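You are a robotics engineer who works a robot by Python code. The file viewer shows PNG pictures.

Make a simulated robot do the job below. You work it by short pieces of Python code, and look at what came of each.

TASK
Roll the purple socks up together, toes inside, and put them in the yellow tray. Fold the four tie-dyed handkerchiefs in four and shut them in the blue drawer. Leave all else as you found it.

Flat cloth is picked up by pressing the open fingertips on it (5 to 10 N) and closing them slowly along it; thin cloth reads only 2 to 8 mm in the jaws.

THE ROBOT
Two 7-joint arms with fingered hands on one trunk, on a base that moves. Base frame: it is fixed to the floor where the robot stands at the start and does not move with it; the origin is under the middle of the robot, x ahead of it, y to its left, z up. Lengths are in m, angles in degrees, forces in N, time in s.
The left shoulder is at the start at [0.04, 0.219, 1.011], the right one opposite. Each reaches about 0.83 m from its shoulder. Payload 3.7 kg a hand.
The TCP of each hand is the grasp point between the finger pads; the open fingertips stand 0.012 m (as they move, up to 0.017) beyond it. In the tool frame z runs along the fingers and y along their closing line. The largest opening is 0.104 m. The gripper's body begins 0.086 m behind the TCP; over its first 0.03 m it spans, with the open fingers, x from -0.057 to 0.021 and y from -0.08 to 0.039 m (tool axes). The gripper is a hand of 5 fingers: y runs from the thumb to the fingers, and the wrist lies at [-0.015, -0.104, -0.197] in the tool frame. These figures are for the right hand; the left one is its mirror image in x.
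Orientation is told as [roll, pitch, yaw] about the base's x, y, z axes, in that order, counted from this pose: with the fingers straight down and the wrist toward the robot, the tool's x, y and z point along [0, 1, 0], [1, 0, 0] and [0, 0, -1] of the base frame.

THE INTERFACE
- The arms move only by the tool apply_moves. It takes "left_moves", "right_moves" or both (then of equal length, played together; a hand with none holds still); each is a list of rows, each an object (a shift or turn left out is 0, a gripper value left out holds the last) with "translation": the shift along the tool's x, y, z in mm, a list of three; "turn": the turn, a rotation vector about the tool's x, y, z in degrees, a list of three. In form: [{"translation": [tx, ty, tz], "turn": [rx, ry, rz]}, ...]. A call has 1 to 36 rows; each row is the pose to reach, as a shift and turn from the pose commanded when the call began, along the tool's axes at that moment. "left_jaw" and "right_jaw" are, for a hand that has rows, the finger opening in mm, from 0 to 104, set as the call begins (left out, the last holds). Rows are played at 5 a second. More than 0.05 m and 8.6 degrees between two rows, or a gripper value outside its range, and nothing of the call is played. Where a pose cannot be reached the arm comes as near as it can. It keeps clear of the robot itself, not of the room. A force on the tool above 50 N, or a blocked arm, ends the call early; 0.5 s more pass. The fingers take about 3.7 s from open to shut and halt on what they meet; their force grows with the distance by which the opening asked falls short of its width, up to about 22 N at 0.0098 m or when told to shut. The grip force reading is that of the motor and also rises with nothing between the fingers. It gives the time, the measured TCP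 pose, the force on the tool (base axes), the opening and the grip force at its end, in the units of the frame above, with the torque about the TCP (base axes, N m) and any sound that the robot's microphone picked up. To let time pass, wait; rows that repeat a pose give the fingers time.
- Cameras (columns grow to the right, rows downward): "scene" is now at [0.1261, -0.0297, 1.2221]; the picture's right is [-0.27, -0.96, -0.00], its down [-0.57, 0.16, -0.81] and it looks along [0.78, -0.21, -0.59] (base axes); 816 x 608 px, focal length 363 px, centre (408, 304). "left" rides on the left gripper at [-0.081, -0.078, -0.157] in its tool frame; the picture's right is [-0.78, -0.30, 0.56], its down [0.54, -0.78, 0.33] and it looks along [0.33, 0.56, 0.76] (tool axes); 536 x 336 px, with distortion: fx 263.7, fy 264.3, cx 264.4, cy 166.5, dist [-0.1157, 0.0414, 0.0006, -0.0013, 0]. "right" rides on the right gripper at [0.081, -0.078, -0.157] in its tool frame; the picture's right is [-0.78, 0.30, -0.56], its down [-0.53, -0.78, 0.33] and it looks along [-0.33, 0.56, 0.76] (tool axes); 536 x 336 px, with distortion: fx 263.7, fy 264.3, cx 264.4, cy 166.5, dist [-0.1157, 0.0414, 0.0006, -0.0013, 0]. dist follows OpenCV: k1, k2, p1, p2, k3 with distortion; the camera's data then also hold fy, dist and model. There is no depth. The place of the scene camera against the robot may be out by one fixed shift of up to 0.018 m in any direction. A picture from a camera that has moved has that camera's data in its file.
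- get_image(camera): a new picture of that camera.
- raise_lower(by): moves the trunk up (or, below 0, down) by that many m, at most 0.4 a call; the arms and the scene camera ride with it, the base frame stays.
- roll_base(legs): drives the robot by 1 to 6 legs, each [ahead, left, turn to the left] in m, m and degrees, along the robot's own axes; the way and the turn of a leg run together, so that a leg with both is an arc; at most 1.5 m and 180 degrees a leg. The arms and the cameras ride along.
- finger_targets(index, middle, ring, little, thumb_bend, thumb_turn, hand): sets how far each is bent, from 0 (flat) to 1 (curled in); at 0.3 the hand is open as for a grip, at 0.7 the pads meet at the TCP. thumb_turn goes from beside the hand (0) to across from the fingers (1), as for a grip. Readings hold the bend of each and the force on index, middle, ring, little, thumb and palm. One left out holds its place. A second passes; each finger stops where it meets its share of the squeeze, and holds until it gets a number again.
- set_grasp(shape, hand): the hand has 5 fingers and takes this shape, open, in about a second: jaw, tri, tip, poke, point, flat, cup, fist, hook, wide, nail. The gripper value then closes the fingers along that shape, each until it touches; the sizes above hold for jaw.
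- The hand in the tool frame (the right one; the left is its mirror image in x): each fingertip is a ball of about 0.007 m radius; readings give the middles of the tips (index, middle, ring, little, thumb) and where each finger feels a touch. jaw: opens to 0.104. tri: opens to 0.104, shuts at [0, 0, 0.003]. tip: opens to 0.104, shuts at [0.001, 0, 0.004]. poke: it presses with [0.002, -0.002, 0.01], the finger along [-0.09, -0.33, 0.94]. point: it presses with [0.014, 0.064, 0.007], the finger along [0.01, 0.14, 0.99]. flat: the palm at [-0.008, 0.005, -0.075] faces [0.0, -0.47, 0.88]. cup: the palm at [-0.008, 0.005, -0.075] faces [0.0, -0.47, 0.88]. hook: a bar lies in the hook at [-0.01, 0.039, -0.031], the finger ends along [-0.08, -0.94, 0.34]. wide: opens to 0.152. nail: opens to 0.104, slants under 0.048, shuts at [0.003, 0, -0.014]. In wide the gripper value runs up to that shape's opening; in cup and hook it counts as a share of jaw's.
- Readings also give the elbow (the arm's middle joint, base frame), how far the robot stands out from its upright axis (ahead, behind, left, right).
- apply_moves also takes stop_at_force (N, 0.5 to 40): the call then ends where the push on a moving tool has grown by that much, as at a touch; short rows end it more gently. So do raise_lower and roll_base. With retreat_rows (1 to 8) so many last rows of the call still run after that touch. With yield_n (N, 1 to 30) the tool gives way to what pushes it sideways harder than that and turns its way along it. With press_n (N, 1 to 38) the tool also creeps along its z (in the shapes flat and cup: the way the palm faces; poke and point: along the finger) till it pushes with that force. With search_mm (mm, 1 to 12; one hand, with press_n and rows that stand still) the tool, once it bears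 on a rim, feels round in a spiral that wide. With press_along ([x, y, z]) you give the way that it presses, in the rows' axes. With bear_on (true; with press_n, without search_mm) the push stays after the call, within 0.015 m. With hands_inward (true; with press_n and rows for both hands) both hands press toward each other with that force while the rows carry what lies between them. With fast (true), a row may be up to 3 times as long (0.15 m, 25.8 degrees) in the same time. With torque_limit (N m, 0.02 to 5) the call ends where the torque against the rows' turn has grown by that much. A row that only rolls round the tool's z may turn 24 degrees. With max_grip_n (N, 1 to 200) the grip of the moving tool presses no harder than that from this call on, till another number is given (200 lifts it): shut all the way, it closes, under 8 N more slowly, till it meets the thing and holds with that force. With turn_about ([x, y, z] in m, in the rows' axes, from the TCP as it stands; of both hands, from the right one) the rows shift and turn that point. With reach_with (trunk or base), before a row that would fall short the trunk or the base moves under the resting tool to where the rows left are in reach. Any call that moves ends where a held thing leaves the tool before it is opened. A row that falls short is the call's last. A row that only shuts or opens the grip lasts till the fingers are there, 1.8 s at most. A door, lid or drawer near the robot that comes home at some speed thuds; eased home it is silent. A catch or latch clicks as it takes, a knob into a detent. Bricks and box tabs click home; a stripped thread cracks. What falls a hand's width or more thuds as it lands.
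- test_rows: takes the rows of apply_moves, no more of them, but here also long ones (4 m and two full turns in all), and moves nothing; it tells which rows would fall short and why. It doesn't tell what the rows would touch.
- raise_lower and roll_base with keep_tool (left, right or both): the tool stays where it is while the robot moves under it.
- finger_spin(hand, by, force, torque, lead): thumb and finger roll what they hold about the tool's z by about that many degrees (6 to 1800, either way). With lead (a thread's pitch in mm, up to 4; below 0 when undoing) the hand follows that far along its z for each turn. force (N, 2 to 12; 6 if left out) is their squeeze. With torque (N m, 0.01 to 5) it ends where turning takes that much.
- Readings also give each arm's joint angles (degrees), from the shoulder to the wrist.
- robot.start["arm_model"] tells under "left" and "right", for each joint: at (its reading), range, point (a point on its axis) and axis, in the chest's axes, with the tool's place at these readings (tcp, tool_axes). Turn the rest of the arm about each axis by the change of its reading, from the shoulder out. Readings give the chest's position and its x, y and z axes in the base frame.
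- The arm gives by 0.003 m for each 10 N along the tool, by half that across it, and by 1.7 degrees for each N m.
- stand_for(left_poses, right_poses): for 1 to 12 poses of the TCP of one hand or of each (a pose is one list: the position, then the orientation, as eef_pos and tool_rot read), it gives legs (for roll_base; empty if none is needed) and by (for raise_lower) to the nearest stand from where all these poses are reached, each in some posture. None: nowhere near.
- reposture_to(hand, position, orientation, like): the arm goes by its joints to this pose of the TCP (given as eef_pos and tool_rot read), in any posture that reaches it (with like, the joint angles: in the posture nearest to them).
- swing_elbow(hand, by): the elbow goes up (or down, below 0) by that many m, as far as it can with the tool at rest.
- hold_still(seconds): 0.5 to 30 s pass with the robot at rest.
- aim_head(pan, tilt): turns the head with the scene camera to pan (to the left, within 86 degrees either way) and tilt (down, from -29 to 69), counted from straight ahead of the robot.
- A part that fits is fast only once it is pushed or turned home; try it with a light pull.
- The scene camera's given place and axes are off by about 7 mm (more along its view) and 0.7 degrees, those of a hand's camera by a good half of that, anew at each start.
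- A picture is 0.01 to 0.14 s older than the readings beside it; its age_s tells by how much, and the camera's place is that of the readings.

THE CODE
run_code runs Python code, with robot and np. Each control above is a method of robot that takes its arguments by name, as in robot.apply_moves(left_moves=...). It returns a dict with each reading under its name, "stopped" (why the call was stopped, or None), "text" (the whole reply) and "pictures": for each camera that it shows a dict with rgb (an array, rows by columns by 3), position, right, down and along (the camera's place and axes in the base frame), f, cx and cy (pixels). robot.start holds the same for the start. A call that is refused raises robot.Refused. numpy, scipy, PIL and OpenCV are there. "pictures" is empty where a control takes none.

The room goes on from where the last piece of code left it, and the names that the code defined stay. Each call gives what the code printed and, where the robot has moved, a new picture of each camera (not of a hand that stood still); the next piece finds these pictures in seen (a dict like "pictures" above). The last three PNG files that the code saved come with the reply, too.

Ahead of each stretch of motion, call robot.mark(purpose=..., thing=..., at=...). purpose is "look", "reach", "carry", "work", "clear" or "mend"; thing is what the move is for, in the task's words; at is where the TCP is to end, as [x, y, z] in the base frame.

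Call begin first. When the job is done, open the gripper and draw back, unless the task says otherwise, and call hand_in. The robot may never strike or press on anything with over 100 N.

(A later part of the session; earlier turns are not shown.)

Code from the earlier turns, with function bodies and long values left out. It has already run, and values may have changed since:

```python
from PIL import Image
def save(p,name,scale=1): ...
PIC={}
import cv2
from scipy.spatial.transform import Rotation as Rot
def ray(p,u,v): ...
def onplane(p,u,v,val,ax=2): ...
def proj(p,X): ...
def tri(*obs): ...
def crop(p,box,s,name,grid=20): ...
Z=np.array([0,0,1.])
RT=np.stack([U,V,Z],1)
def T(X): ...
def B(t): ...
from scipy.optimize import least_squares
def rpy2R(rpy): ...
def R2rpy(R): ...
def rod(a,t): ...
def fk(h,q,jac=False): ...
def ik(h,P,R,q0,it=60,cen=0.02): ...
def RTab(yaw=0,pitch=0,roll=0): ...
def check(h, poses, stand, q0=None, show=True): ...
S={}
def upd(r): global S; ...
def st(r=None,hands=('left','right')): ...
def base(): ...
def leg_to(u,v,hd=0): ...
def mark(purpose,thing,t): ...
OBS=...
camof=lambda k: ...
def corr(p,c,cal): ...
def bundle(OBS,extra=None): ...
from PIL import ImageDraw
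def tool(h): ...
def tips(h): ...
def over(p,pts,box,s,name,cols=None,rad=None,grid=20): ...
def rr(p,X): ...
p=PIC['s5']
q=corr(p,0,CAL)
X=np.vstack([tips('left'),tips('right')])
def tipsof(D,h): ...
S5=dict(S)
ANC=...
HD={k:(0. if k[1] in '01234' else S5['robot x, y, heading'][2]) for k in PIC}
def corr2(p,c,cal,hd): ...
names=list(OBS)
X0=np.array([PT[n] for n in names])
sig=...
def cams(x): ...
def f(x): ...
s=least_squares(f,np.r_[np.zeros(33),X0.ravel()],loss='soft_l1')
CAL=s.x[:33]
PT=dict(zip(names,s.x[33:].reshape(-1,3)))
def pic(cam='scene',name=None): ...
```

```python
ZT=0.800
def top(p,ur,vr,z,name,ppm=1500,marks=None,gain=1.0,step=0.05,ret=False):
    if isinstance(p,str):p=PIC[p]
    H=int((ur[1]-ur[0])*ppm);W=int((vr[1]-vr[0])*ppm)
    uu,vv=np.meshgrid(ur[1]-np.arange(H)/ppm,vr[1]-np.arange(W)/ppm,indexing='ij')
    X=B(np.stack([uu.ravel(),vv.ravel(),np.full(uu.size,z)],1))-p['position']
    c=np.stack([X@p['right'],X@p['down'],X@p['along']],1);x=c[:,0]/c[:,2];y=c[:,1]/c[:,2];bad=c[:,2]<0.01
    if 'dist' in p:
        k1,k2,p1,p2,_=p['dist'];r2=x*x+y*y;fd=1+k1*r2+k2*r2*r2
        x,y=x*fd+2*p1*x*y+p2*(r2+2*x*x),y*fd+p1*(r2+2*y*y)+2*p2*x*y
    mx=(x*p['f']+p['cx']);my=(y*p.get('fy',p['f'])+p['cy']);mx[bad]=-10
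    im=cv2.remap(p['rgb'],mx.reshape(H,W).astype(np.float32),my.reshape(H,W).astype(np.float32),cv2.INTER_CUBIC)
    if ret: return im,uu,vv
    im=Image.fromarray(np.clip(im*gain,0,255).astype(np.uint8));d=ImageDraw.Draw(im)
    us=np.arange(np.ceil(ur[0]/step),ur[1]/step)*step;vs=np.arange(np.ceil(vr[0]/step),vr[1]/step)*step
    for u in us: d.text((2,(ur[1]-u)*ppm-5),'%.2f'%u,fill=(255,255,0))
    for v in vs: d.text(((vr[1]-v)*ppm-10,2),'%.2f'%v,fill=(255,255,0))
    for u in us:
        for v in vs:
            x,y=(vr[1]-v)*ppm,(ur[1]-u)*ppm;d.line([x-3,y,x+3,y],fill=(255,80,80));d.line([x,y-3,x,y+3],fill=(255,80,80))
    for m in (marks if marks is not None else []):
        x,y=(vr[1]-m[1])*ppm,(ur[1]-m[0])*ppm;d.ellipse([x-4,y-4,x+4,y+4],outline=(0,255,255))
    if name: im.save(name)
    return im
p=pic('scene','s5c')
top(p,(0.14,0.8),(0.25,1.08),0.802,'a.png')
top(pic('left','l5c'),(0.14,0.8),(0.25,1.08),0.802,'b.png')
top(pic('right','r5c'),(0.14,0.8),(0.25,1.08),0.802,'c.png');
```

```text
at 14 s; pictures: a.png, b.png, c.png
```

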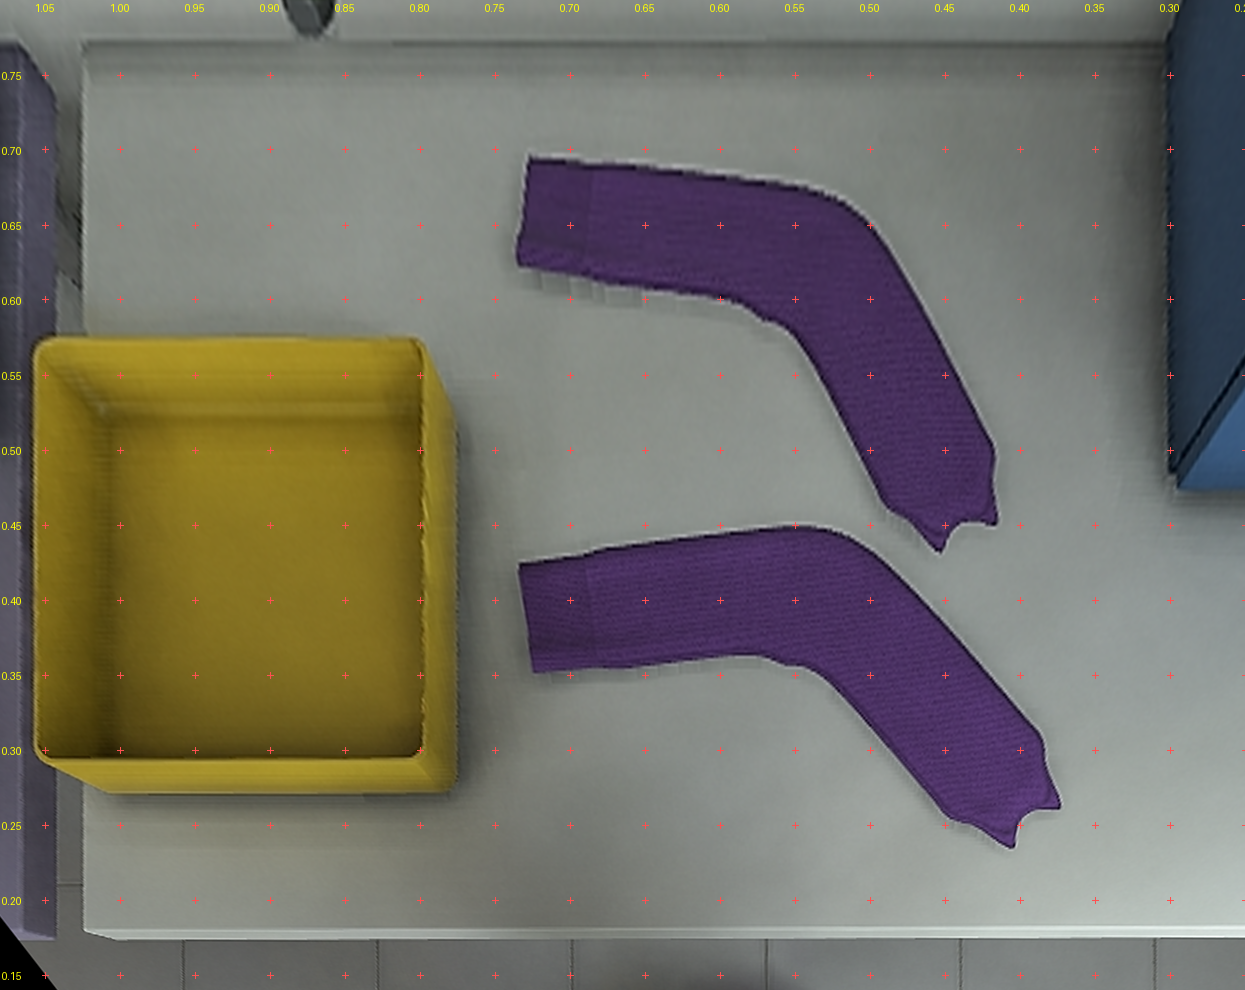

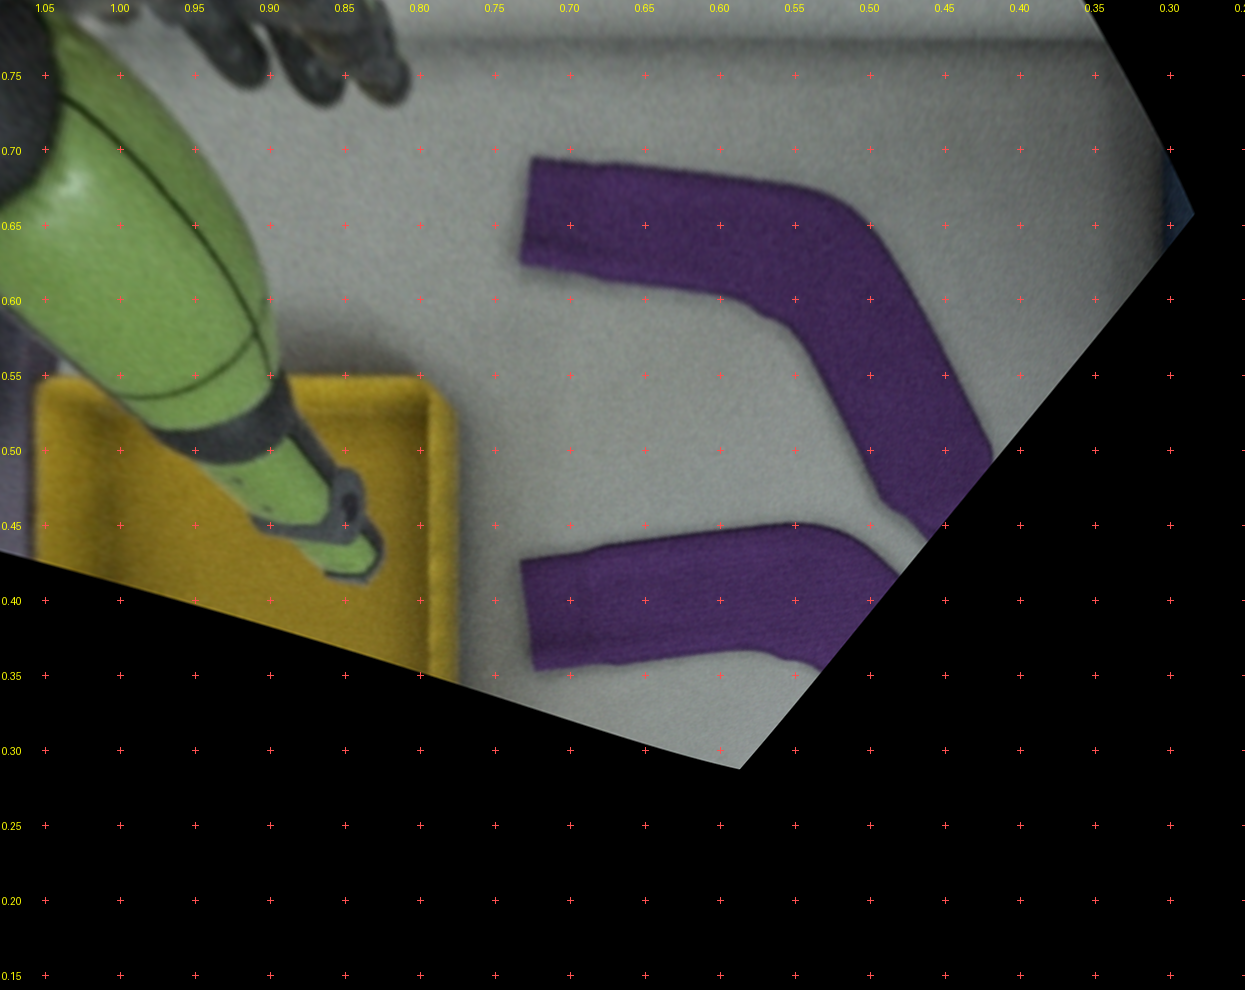

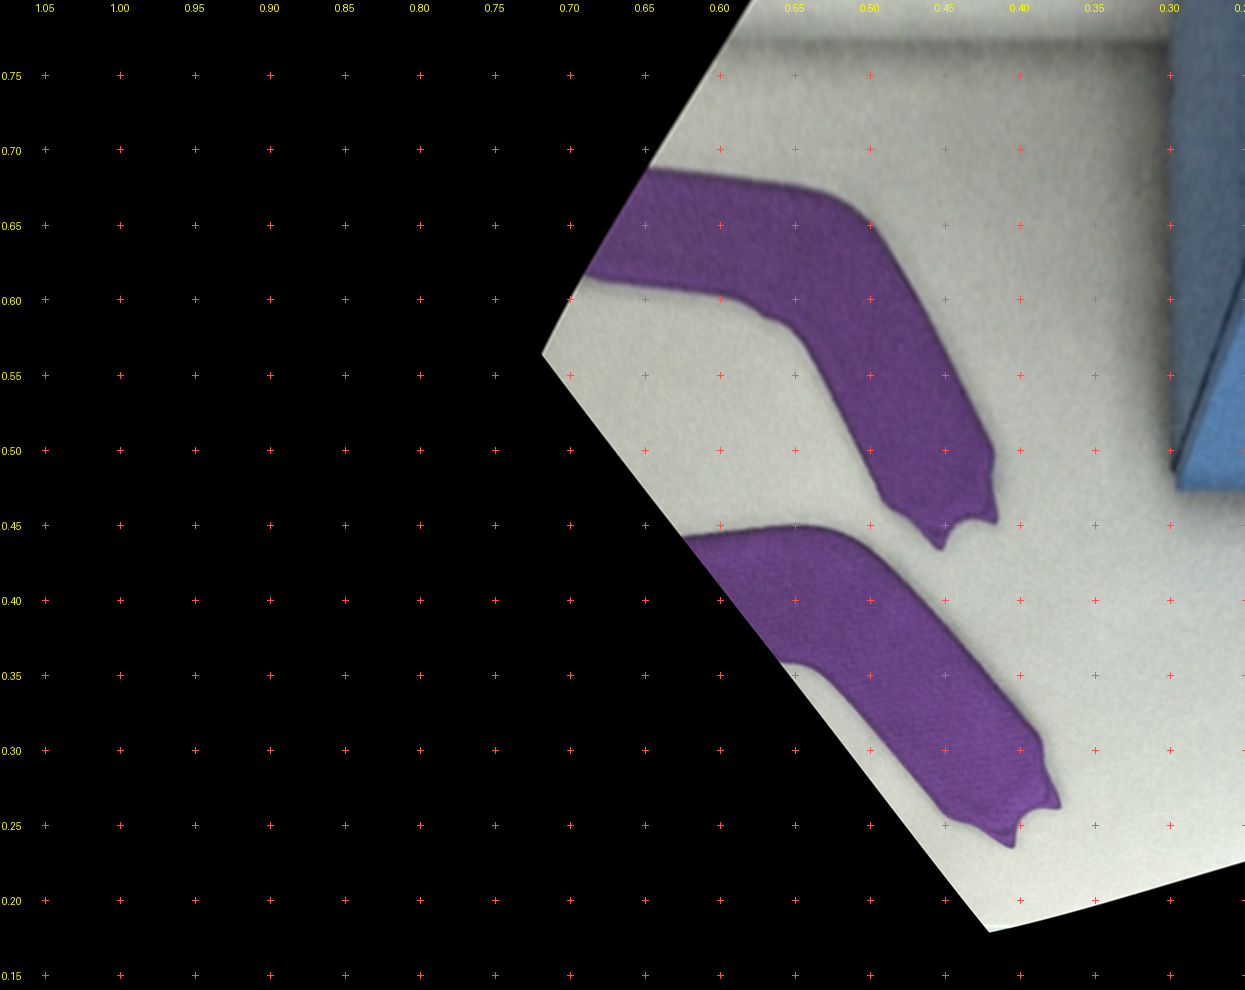

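```python
from scipy.spatial.transform import Slerp
from scipy.interpolate import PchipInterpolator, CubicSpline
def Rr(yaw=0,pitch=0,roll=0): return rpy2R([roll,pitch,yaw])   # orientation in the table frame
def cur(h): return T(S[h+'_eef_pos']),RT.T@rpy2R(S[h+'_tool_rot'])
def ang(Ra,Rb): return np.degrees(np.linalg.norm(Rot.from_matrix(Ra.T@Rb).as_rotvec()))
def dense(h,wps,start=None,smooth=True):
    P0_,R0_=start or cur(h);Ps=[P0_];Rs=[R0_]
    for p_,R_ in wps: Ps.append(np.array(p_,float));Rs.append(Rs[-1] if R_ is None else R_)
    return np.array(Ps),Rs
def plan(W,speed=0.16,w=32,n=None,ease=True,starts=None):
    # W: {hand:[(pos,R),...]} same count of waypoints; returns per-hand pose lists
    D={h:dense(h,W[h],(starts or {}).get(h)) for h in W};K=len(next(iter(W.values())))
    seg=[max(max(np.linalg.norm(D[h][0][i+1]-D[h][0][i])/speed,ang(D[h][1][i],D[h][1][i+1])/w) for h in W)+1e-3 for i in range(K)]
    t=np.r_[0,np.cumsum(seg)];N=n or max(1,int(np.ceil(t[-1]*5*(1.15 if ease else 1))))
    while True:
        s=np.arange(1,N+1)/N
        if ease and N>3: s=0.6*s+0.4*(3*s**2-2*s**3)
        out={}
        for h in W:
            Ps,Rs=D[h];pp=PchipInterpolator(t,Ps)(s*t[-1]);rr_=Slerp(t,Rot.from_matrix(np.array(Rs)))(np.clip(s*t[-1],0,t[-1])).as_matrix()
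            out[h]=list(zip(pp,rr_))
        ok=all(np.linalg.norm(b[0]-a[0])<0.048 and ang(a[1],b[1])<8.4 for h in W for a,b in zip([(D[h][0][0],D[h][1][0])]+out[h][:-1],out[h]))
        if ok: return out
        N+=1
CMD={}
def ref(h): return CMD.get(h) or cur(h)
def torows(h,poses,start=None):
    P,R=start or ref(h)
    return [{'translation':[float(x) for x in R.T@(p_-P)*1000],'turn':[float(x) for x in Rot.from_matrix(R.T@R_).as_rotvec(degrees=True)]} for p_,R_ in poses]
def play(poses,jaw=None,quiet=False,**kw):
    N=len(next(iter(poses.values())));nc=int(np.ceil(N/36));sz=int(np.ceil(N/nc));r=None
    for c in range(nc):
        a=dict(kw);part={h:poses[h][c*sz:(c+1)*sz] for h in poses}
        for h in poses:
            a[h+'_moves']=torows(h,part[h])
            if jaw and h in jaw and c==0: a[h+'_jaw']=float(jaw[h])
        r=upd(robot.apply_moves(**a))
        for h in poses:
            P,R=cur(h);p_,R_=part[h][-1]
            free=r['stopped'] is None and not any(k in kw for k in('press_n','yield_n')) and np.linalg.norm(P-p_)<0.006 and ang(R,R_)<3
            CMD[h]=(p_,R_) if free else None
        extra=[l for l in r['text'].split('\n') if not l.startswith(('left_','right_','t:','trunk travel','robot x','stands out','chest','head pan'))]
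        if extra: print('  >>',extra)
        if r['stopped']: break
    if not quiet: st(hands=tuple(poses))
    return r
def go(W,jaw=None,speed=0.16,w=32,n=None,ease=True,hold=0,**kw):
    ps=plan(W,speed,w,n,ease,{h:ref(h) for h in W})
    for h in ps: ps[h]+= [ps[h][-1]]*hold
    return play(ps,jaw,**kw)
def test(W):
    r=robot.test_rows(**{h+'_moves':torows(h,[(np.array(p_,float),R_) for p_,R_ in W[h]]) for h in W});print(r['text'])
def b2a(p):
    c=np.array([0.6605,0.7318]);d=np.array([0.3894,0.7306]);return d+rod(Z,np.radians(13.9))[:2,:2]@(np.array(p[:2])-c)
gR=np.array([0.481,0.459]);gL=np.array([0.657,0.708]);print(b2a(gR),b2a(gL),b2a(T(PT['Btoe_in'])),b2a(T(PT['Btoe_out'])))
test({'left':[((*gL,0.84),Rr(-6)),((*gL,0.815),Rr(-6)),((0.56,0.71,0.95),Rr(0)),((*b2a(gL),0.82),Rr(8))],
      'right':[((*gR,0.84),Rr(28)),((*gR,0.815),Rr(28)),((0.42,0.45,0.95),Rr(35)),((*b2a(gR),0.82),Rr(42))]})
```

```text
[0.2807 0.4227] [0.3917 0.7067] [0.2356 0.4053] [0.2628 0.373 ]
every row is in reach
left fingertips at the last pose, as now bent (base frame): [[0.678, 0.497, 0.818], [0.683, 0.513, 0.817], [0.688, 0.529, 0.821], [0.689, 0.545, 0.84], [0.566, 0.53, 0.819]]
right fingertips at the last pose, as now bent (base frame): [[0.468, 0.318, 0.818], [0.475, 0.302, 0.817], [0.481, 0.286, 0.821], [0.484, 0.272, 0.84], [0.361, 0.271, 0.819]]
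at 14 s; pictures: scene
```

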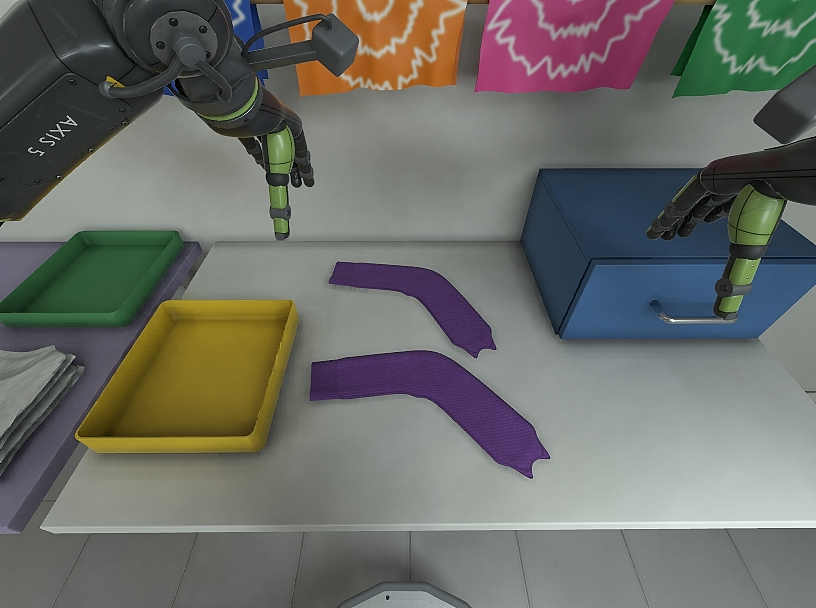

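```python
mark('reach','purple socks',(*gR,0.84))
go({'left':[((0.56,0.707,0.95),Rr(-3)),((*gL,0.838),Rr(-6))],'right':[((0.41,0.41,0.97),Rr(16)),((*gR,0.838),Rr(28))]},jaw={'left':40,'right':40})
print(S['left_fingertips'],S['right_fingertips'],base())
print(T(tips('left')),T(tips('right')))
```

```text
>> ["left joints allow a turn about the tool's z of: [10.0, -50.0]", "right joints allow a turn about the tool's z of: [170.0, -10.0]"]
t 17.2 stopped: None
  left T [0.6566 0.7094 0.8388] rpyT [ 0.1 -0.2 -6.1] F [ 0.1 -0.1  0.4] w 0.0398 g 0.1 ff [0.0, 0.1, 0.1, 0.1, 0.0, 0.0] q [  77   15  -74   46 -125   56 -151]
  right T [0.4802 0.4607 0.8394] rpyT [-0.1  0.3 27.9] F [-0.1 -0.   0.1] w 0.0405 g 0.0 ff [0.1, 0.1, 0.0, 0.0, 0.1, 0.0] q [  71   42  -78  100 -124   60 -146]
[[-0.0061, 0.0268, 0.0047], [0.0103, 0.0257, 0.0044], [0.0268, 0.0282, 0.0], [0.0418, 0.0291, -0.0119], [0.0, -0.0274, 0.0028]] [[0.0063, 0.0271, 0.0041], [-0.011, 0.0282, 0.0048], [-0.0268, 0.028, 0.0001], [-0.0415, 0.0307, -0.0123], [0.0003, -0.0278, 0.003]] (array([-0.0604,  0.5824]), -0.6000000000000014, 1.1105)
[[0.6826 0.7005 0.8342]
 [0.6833 0.7169 0.8345]
 [0.6875 0.7331 0.8389]
 [0.6899 0.7479 0.8509]
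 [0.6294 0.7123 0.8359]] [[0.5011 0.479  0.8351]
 [0.5102 0.4642 0.8345]
 [0.5174 0.4502 0.8392]
 [0.5267 0.4385 0.8516]
 [0.4554 0.448  0.8365]]
at 17 s; pictures: scene, right, left
```

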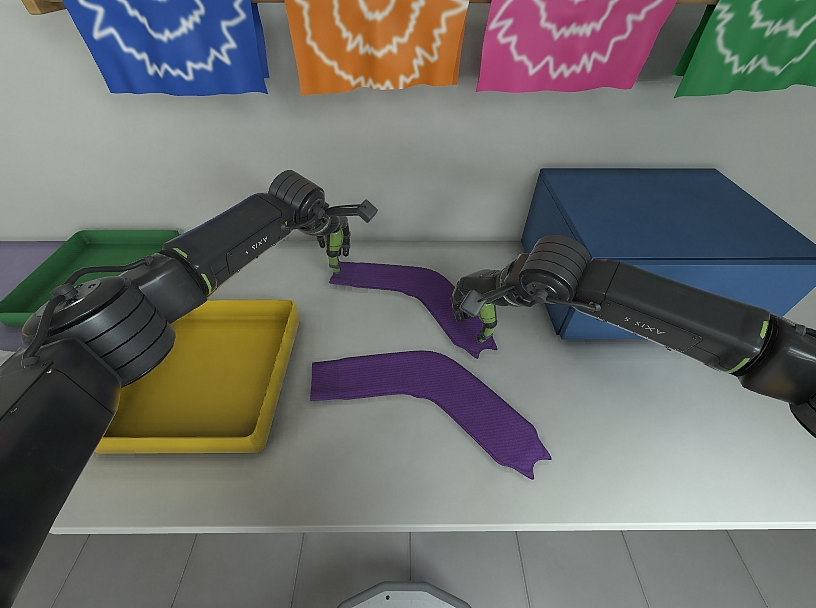

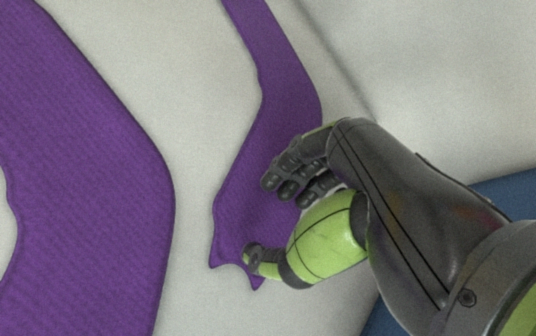

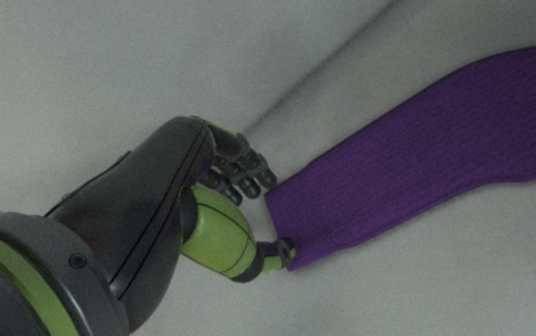

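```python
top(pic('left','l6'),(0.56,0.76),(0.6,0.8),0.802,'a.png',ppm=3500,marks=T(tips('left')),step=0.02)
top(pic('right','r6'),(0.38,0.6),(0.36,0.58),0.802,'b.png',ppm=3500,marks=T(tips('right')),step=0.02)
crop('l6',(200,100,440,300),5,'c.png')
```

```text
at 17 s; pictures: a.png, b.png, c.png
```

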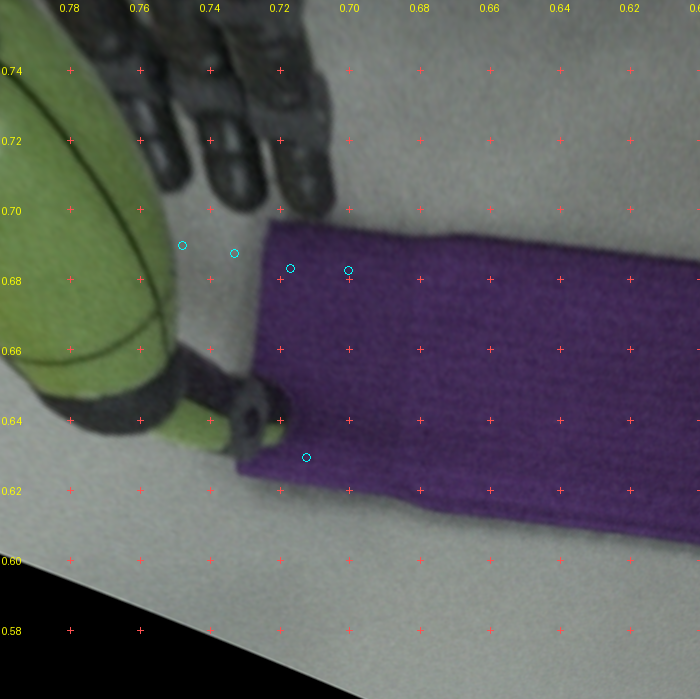

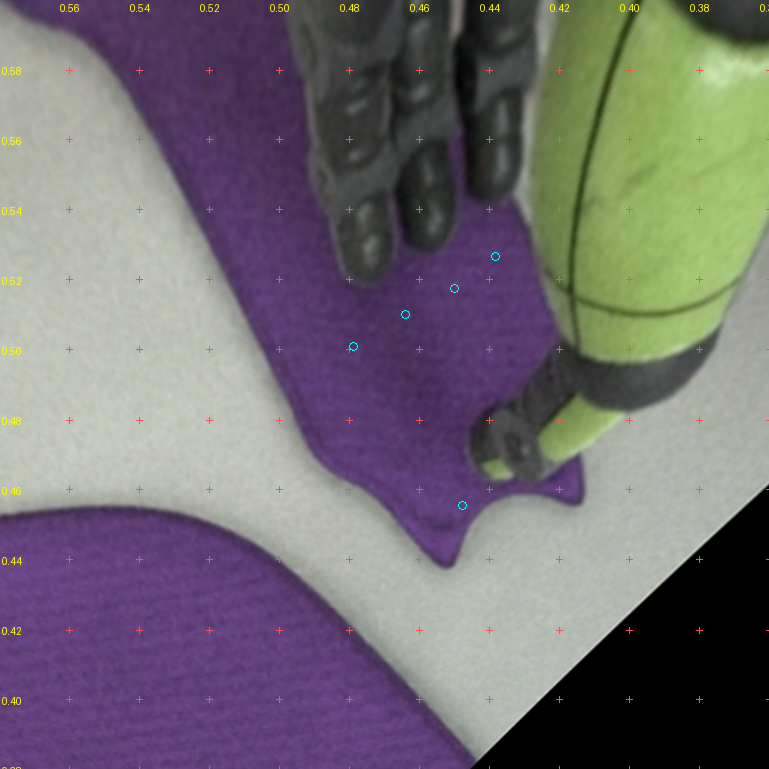

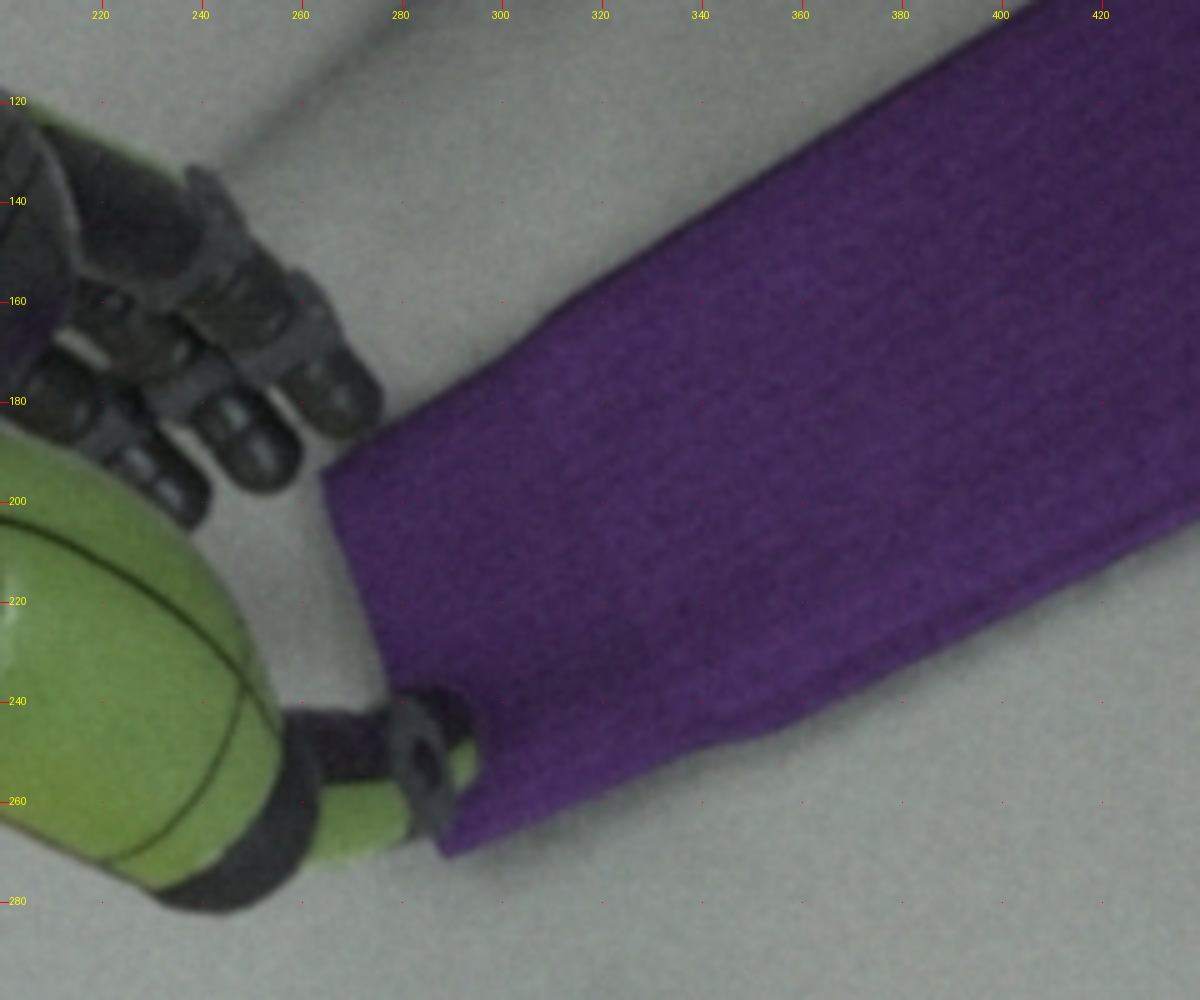

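```python
gR=np.array([0.490,0.461]);gL=np.array([0.658,0.702])
mark('reach','purple socks',(*gR,0.815))
go({'left':[((*gL,0.822),Rr(-6))],'right':[((*gR,0.822),Rr(28))]},n=3,quiet=True)
def still(hs,n): return {h:[ref(h)]*n for h in hs}
play(still(['left','right'],5),press_n=6)
print(T(tips('left')),T(tips('right')))
```

```text
>> ["left joints allow a turn about the tool's z of: [10.0, -40.0]", "right joints allow a turn about the tool's z of: [160.0, -10.0]"]
  >> ["left joints allow a turn about the tool's z of: [10.0, -40.0]", "right joints allow a turn about the tool's z of: [160.0, -10.0]"]
t 19.7 stopped: None
  left T [0.6574 0.7037 0.8116] rpyT [ 0.1 -0.2 -6.1] F [-0.3  0.1  2.5] w 0.0398 g 0.2 ff [0.0, 0.0, 0.2, 0.1, 0.1, 0.1] q [  75   13  -75   42 -126   53 -152]
  right T [0.4902 0.4631 0.8157] rpyT [-0.2 -0.4 28. ] F [ 0.2 -0.1  6.2] w 0.0406 g 0.1 ff [0.0, 0.0, 0.0, 0.1, 0.0, 0.1] q [  69   40  -78   97 -126   57 -147]
[[0.6835 0.6948 0.807 ]
 [0.6841 0.7112 0.8073]
 [0.6883 0.7274 0.8117]
 [0.6908 0.7422 0.8237]
 [0.6302 0.7066 0.8087]] [[0.5112 0.4814 0.8118]
 [0.52   0.4651 0.8124]
 [0.5275 0.4526 0.8159]
 [0.5367 0.4408 0.8284]
 [0.4655 0.4503 0.8125]]
at 20 s; pictures: scene, right, left
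```

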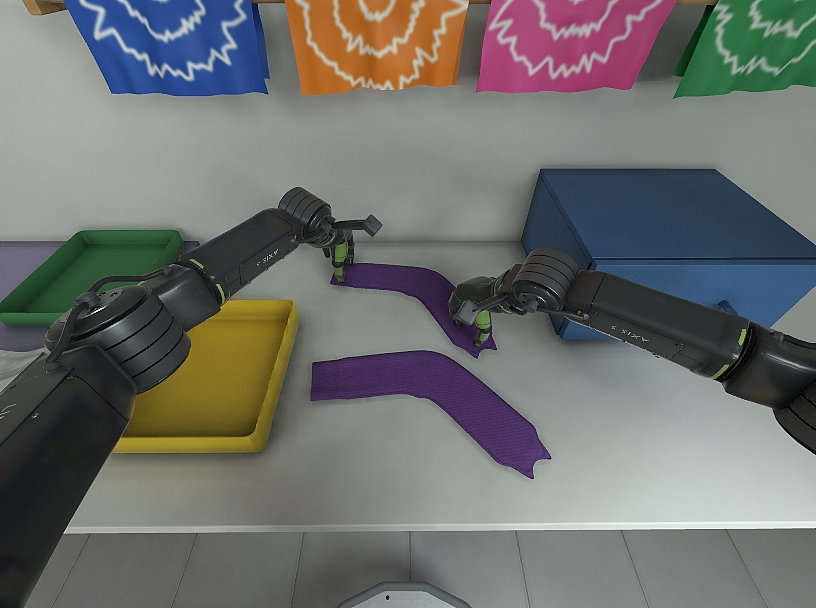

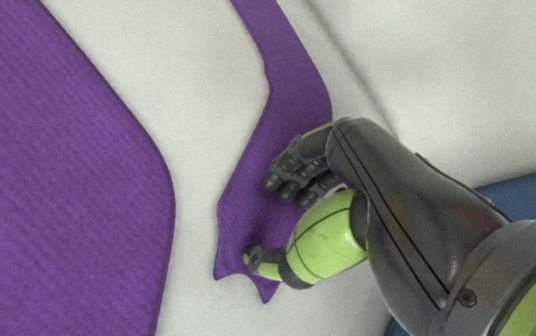

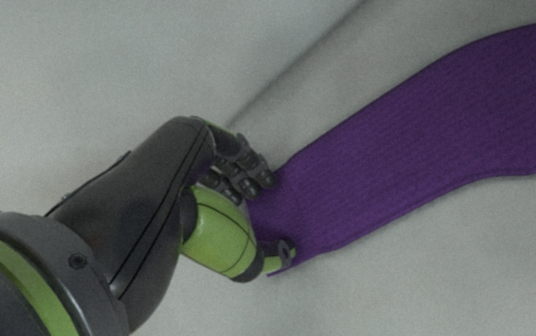

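```python
mark('work','purple socks',(*gR,0.815))
play(still(['left'],3),press_n=7)
P,R=cur('right');d=R[:,1]*0.012
ps={'left':[ref('left')]*10,'right':[(P+d*min(1,(i+1)/7),R) for i in range(10)]}
play(ps,jaw={'left':0,'right':0},press_n=7)
crop(pic('left'),(200,100,440,300),4,'a.png');crop(pic('right'),(140,100,380,320),4,'b.png')
```

```text
>> ["left joints allow a turn about the tool's z of: [10.0, -40.0]"]
t 20.8 stopped: None
  left T [0.6579 0.7037 0.8112] rpyT [ 0.  -0.4 -6.1] F [ 0.2 -0.3  7.2] w 0.0406 g 0.0 ff [0.0, 0.0, 0.0, 0.1, 0.0, 0.0] q [  75   13  -75   42 -125   52 -152]
  >> ["left joints allow a turn about the tool's z of: [10.0, -40.0]", "right joints allow a turn about the tool's z of: [150.0, -10.0]"]
t 23.2 stopped: None
  left T [0.6571 0.7026 0.8117] rpyT [-0.1 -0.1 -6.1] F [-1.1 -0.4  5.8] w 0.0 g 21.7 ff [0.1, 0.0, 0.0, 0.0, 0.1, 0.0] q [  75   12  -75   42 -125   53 -152]
  right T [0.5002 0.4686 0.8164] rpyT [-0.2 -0.1 28. ] F [-1.6 -0.6  6.8] w 0.0 g 21.8 ff [0.0, 0.0, 0.1, 0.1, 0.0, 0.0] q [  69   38  -78   94 -125   57 -149]
at 23 s; pictures: scene, right, left, a.png, b.png
```

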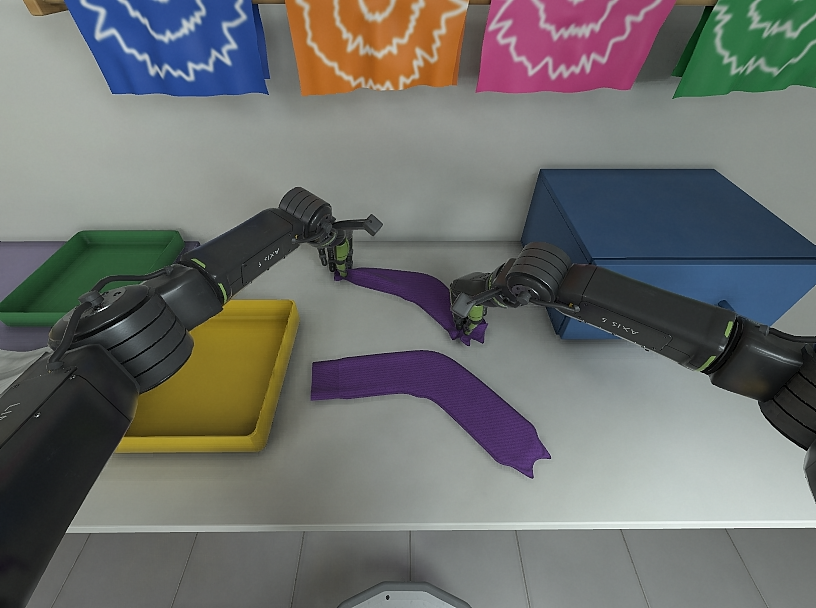

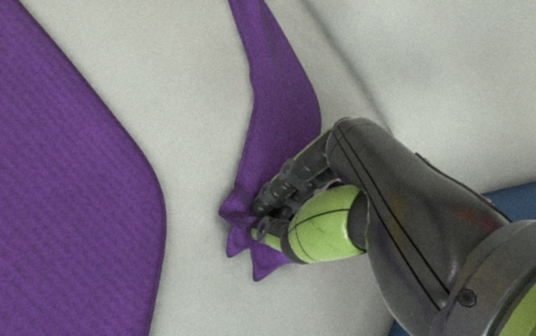

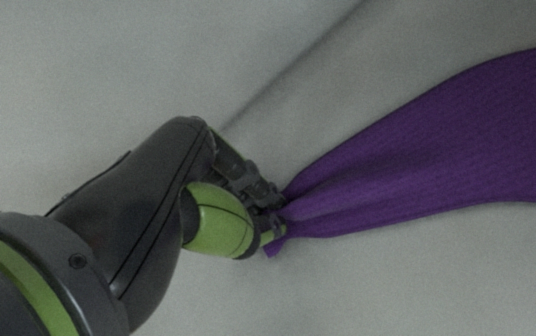

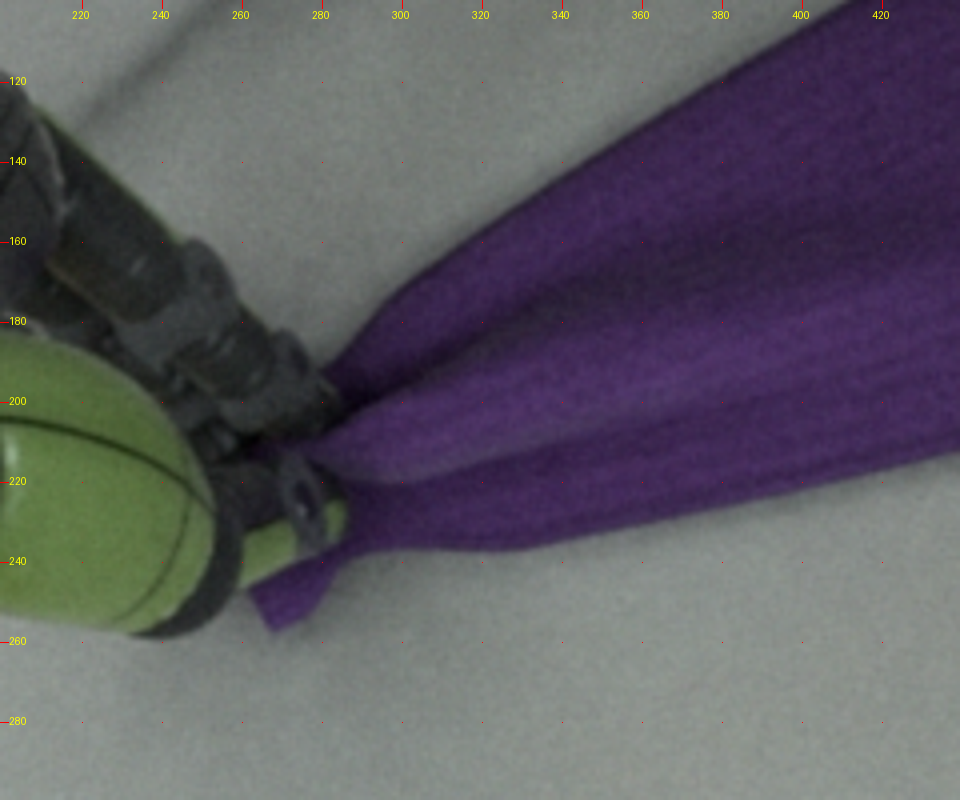

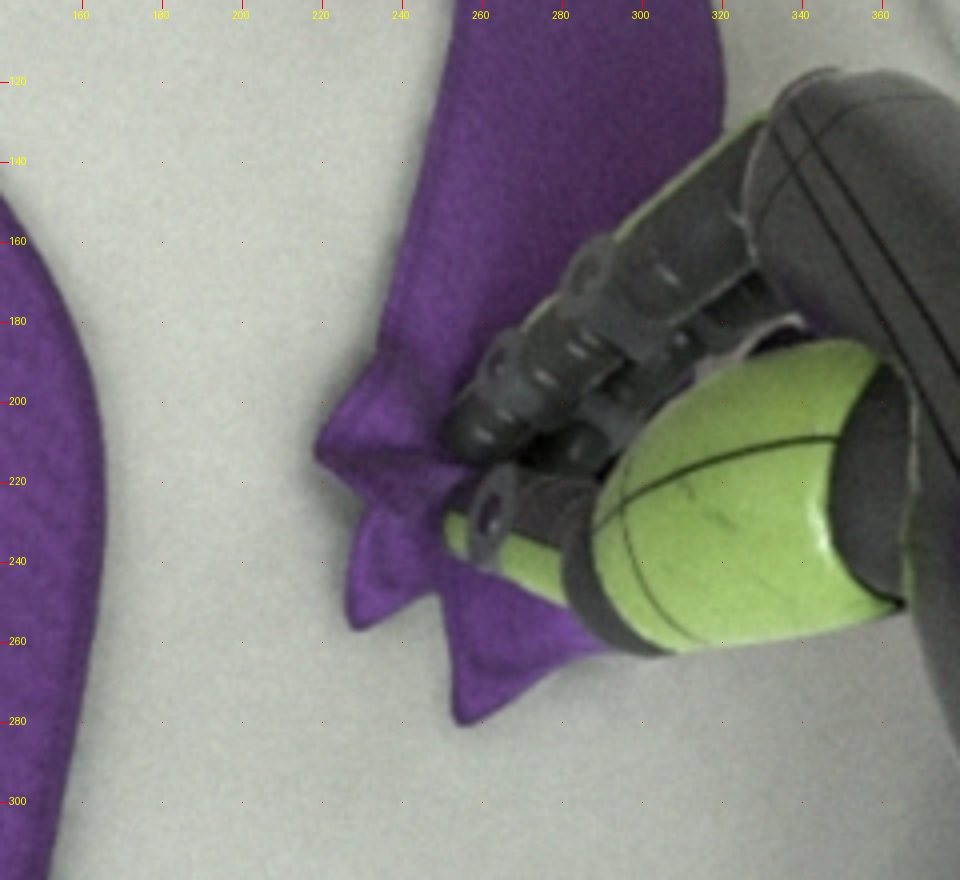

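```python
pR=cur('right')[0][:2];pL=cur('left')[0][:2];tR=b2a(pR);tL=b2a(pL);print(tR,tL)
ch=(tL-tR)/np.linalg.norm(tL-tR);nrm=np.array([ch[1],-ch[0]]);print(nrm,(np.array([0.445,0.52])-tR)@nrm)
mark('carry','purple socks',(*(tR+nrm*0.10),0.95))
go({'left':[((*(pL+[-0.015,-0.003]),0.86),Rr(-5)),((*(tL+nrm*0.10),0.945),Rr(8))],'right':[((*(pR+[-0.005,0.003]),0.863),Rr(29)),((*(tR+nrm*0.10),0.948),Rr(42))]},speed=0.10)
```

```text
[0.297  0.4366] [0.3931 0.7015]
[ 0.94   -0.3412] 0.11068486057176313
  >> ["left joints allow a turn about the tool's z of: [50.0, -120.0]", "right joints allow a turn about the tool's z of: [350.0, 0.0]"]
t 26.6 stopped: None
  left T [0.4874 0.6672 0.942 ] rpyT [-0.1  0.3  8. ] F [ 0.2 -0.5 -0.2] w 0.0 g 22.1 ff [0.0, 0.0, 0.0, 0.0, 0.1, 0.0] q [  82   28  -74  100 -131   94 -106]
  right T [0.3913 0.4015 0.9435] rpyT [ 0.2 -0.1 41.9] F [ 0.3  0.1 -0.2] w 0.0 g 21.8 ff [0.0, 0.0, 0.1, 0.1, 0.0, 0.0] q [  78   61  -69  118  -99   66 -165]
at 27 s; pictures: scene, right, left
```

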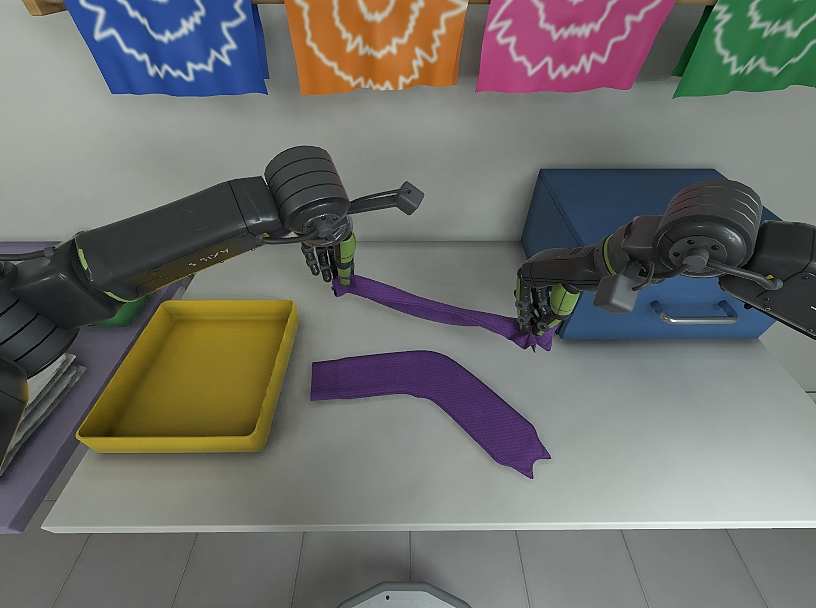

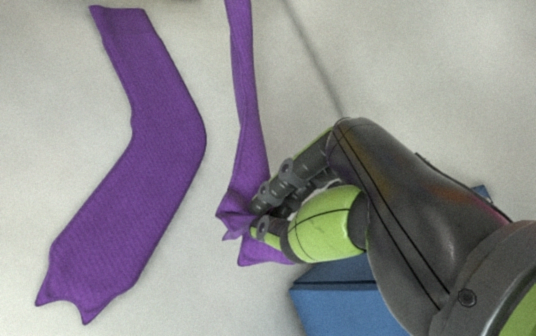

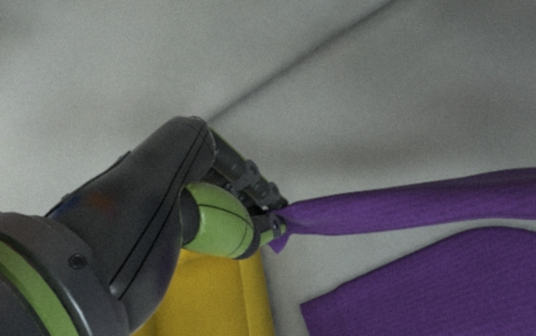

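```python
mark('carry','purple socks',(*tR,0.822))
go({'left':[((*(tL+nrm*0.045),0.885),Rr(8)),((*(tL+nrm*0.008),0.84),Rr(8)),((*tL,0.823),Rr(8))],'right':[((*(tR+nrm*0.045),0.888),Rr(42)),((*(tR+nrm*0.008),0.842),Rr(42)),((*tR,0.825),Rr(42))]},speed=0.08)
top(pic('scene'),(0.18,0.58),(0.3,0.82),0.806,'a.png',ppm=2000)
```

```text
>> ["left joints allow a turn about the tool's z of: [60.0, -280.0]", "right joints allow a turn about the tool's z of: [330.0, -10.0]"]
t 29.4 stopped: None
  left T [0.3925 0.7025 0.8197] rpyT [0.2 0.4 7.9] F [ 0.1 -0.2  0.5] w 0.0 g 22.2 ff [0.0, 0.0, 0.0, 0.0, 0.1, 0.0] q [  68   40  -84  122 -146   91  -92]
  right T [0.2966 0.4358 0.8213] rpyT [ 0.1  0.1 41.9] F [0.5 0.2 1.1] w 0.0 g 21.9 ff [0.1, 0.1, 0.0, 0.1, 0.0, 0.0] q [  59   64  -78  136 -130   57 -145]
at 29 s; pictures: scene, right, left, a.png
```

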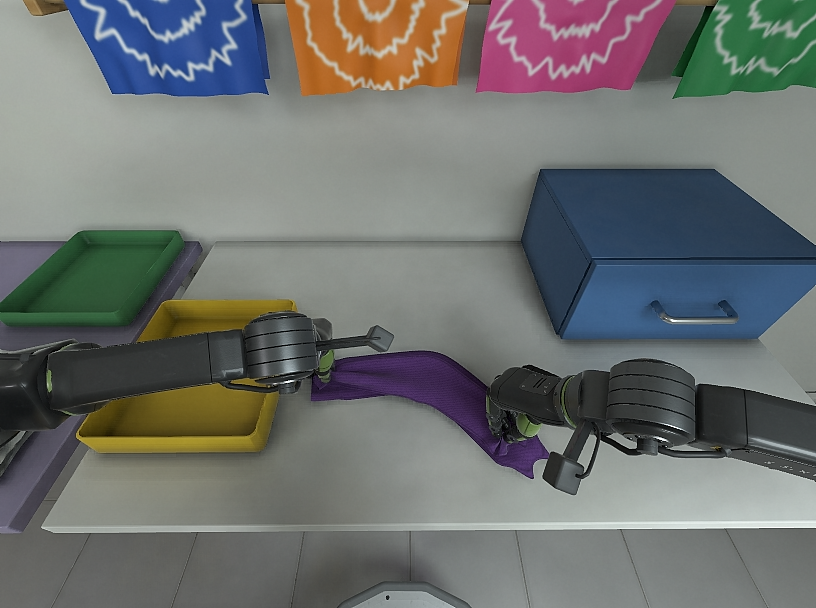

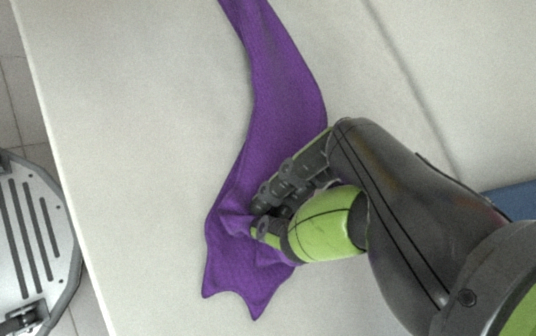

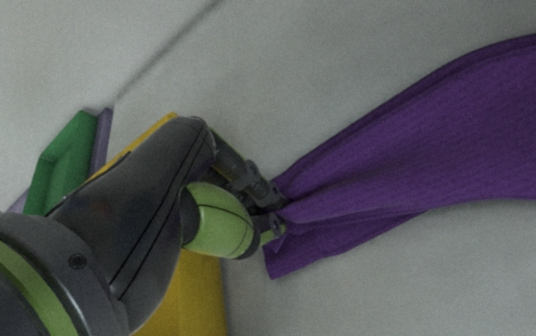

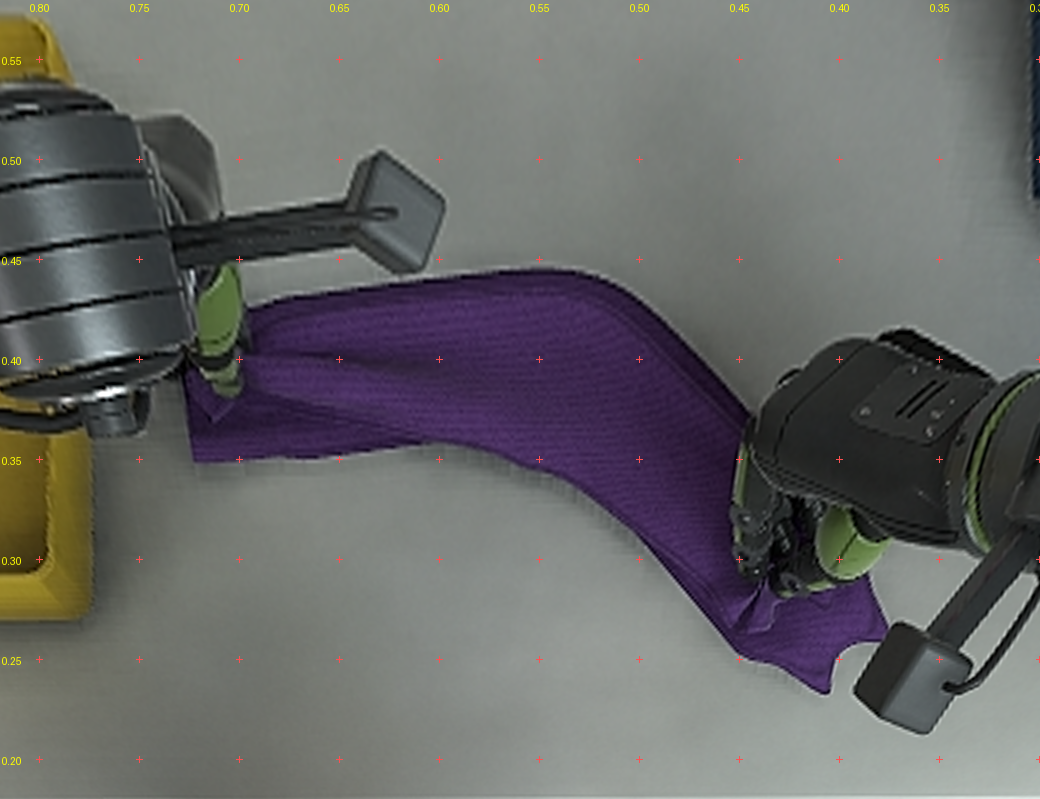

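```python
mark('clear','purple socks',(*tR,0.87))
P,R=cur('right');d=-R[:,1]*0.012
ps={'left':[cur('left')]*8,'right':[(P+d*min(1,(i+1)/7),R) for i in range(8)]}
CMD={}
play(ps,jaw={'left':40,'right':40},press_n=2)
PL,RL=cur('left');PR,RR=cur('right')
go({'left':[(PL+[0,0.0,0.03],RL),((0.40,0.78,0.95),Rr(0))],'right':[(PR+[0,0,0.02],RR),(PR+[-0.008,-0.01,0.045],RR)]},speed=0.14)
top(pic('scene'),(0.18,0.58),(0.3,0.82),0.806,'a.png',ppm=2000)
crop(pic('right'),(140,100,380,336),4,'b.png')
```

```text
>> ["left joints allow a turn about the tool's z of: [60.0, -280.0]", "right joints allow a turn about the tool's z of: [330.0, -10.0]"]
t 31.4 stopped: None
  left T [0.3927 0.7016 0.8182] rpyT [0.2 0.4 7.9] F [-0.1 -0.2  0.3] w 0.0399 g 0.1 ff [0.0, 0.0, 0.1, 0.1, 0.1, 0.1] q [  68   40  -84  121 -146   91  -92]
  right T [0.2876 0.4281 0.8189] rpyT [ 0.1  0.1 41.9] F [0.3 0.1 0.4] w 0.0391 g 0.0 ff [0.0, 0.1, 0.1, 0.0, 0.0, 0.0] q [  58   67  -78  138 -131   56 -145]
  >> ["left joints allow a turn about the tool's z of: [40.0, -310.0]", "right joints allow a turn about the tool's z of: [0.0, -10.0]"]
t 33.3 stopped: None
  left T [0.3998 0.7814 0.9501] rpyT [-0.1 -0.6  0.2] F [-0.2 -0.1  0. ] w 0.0399 g 0.1 ff [0.0, 0.0, 0.0, 0.0, 0.0, 0.1] q [  80   57  -71  126 -123   87 -114]
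  right T [0.2794 0.4189 0.864 ] rpyT [ 0.1  0.1 41.9] F [0.1 0.1 0.1] w 0.0391 g 0.0 ff [0.1, 0.0, 0.0, 0.0, 0.0, 0.0] q [  64   70  -74  142 -121   59 -147]
at 33 s; pictures: scene, right, left, a.png, b.png
```

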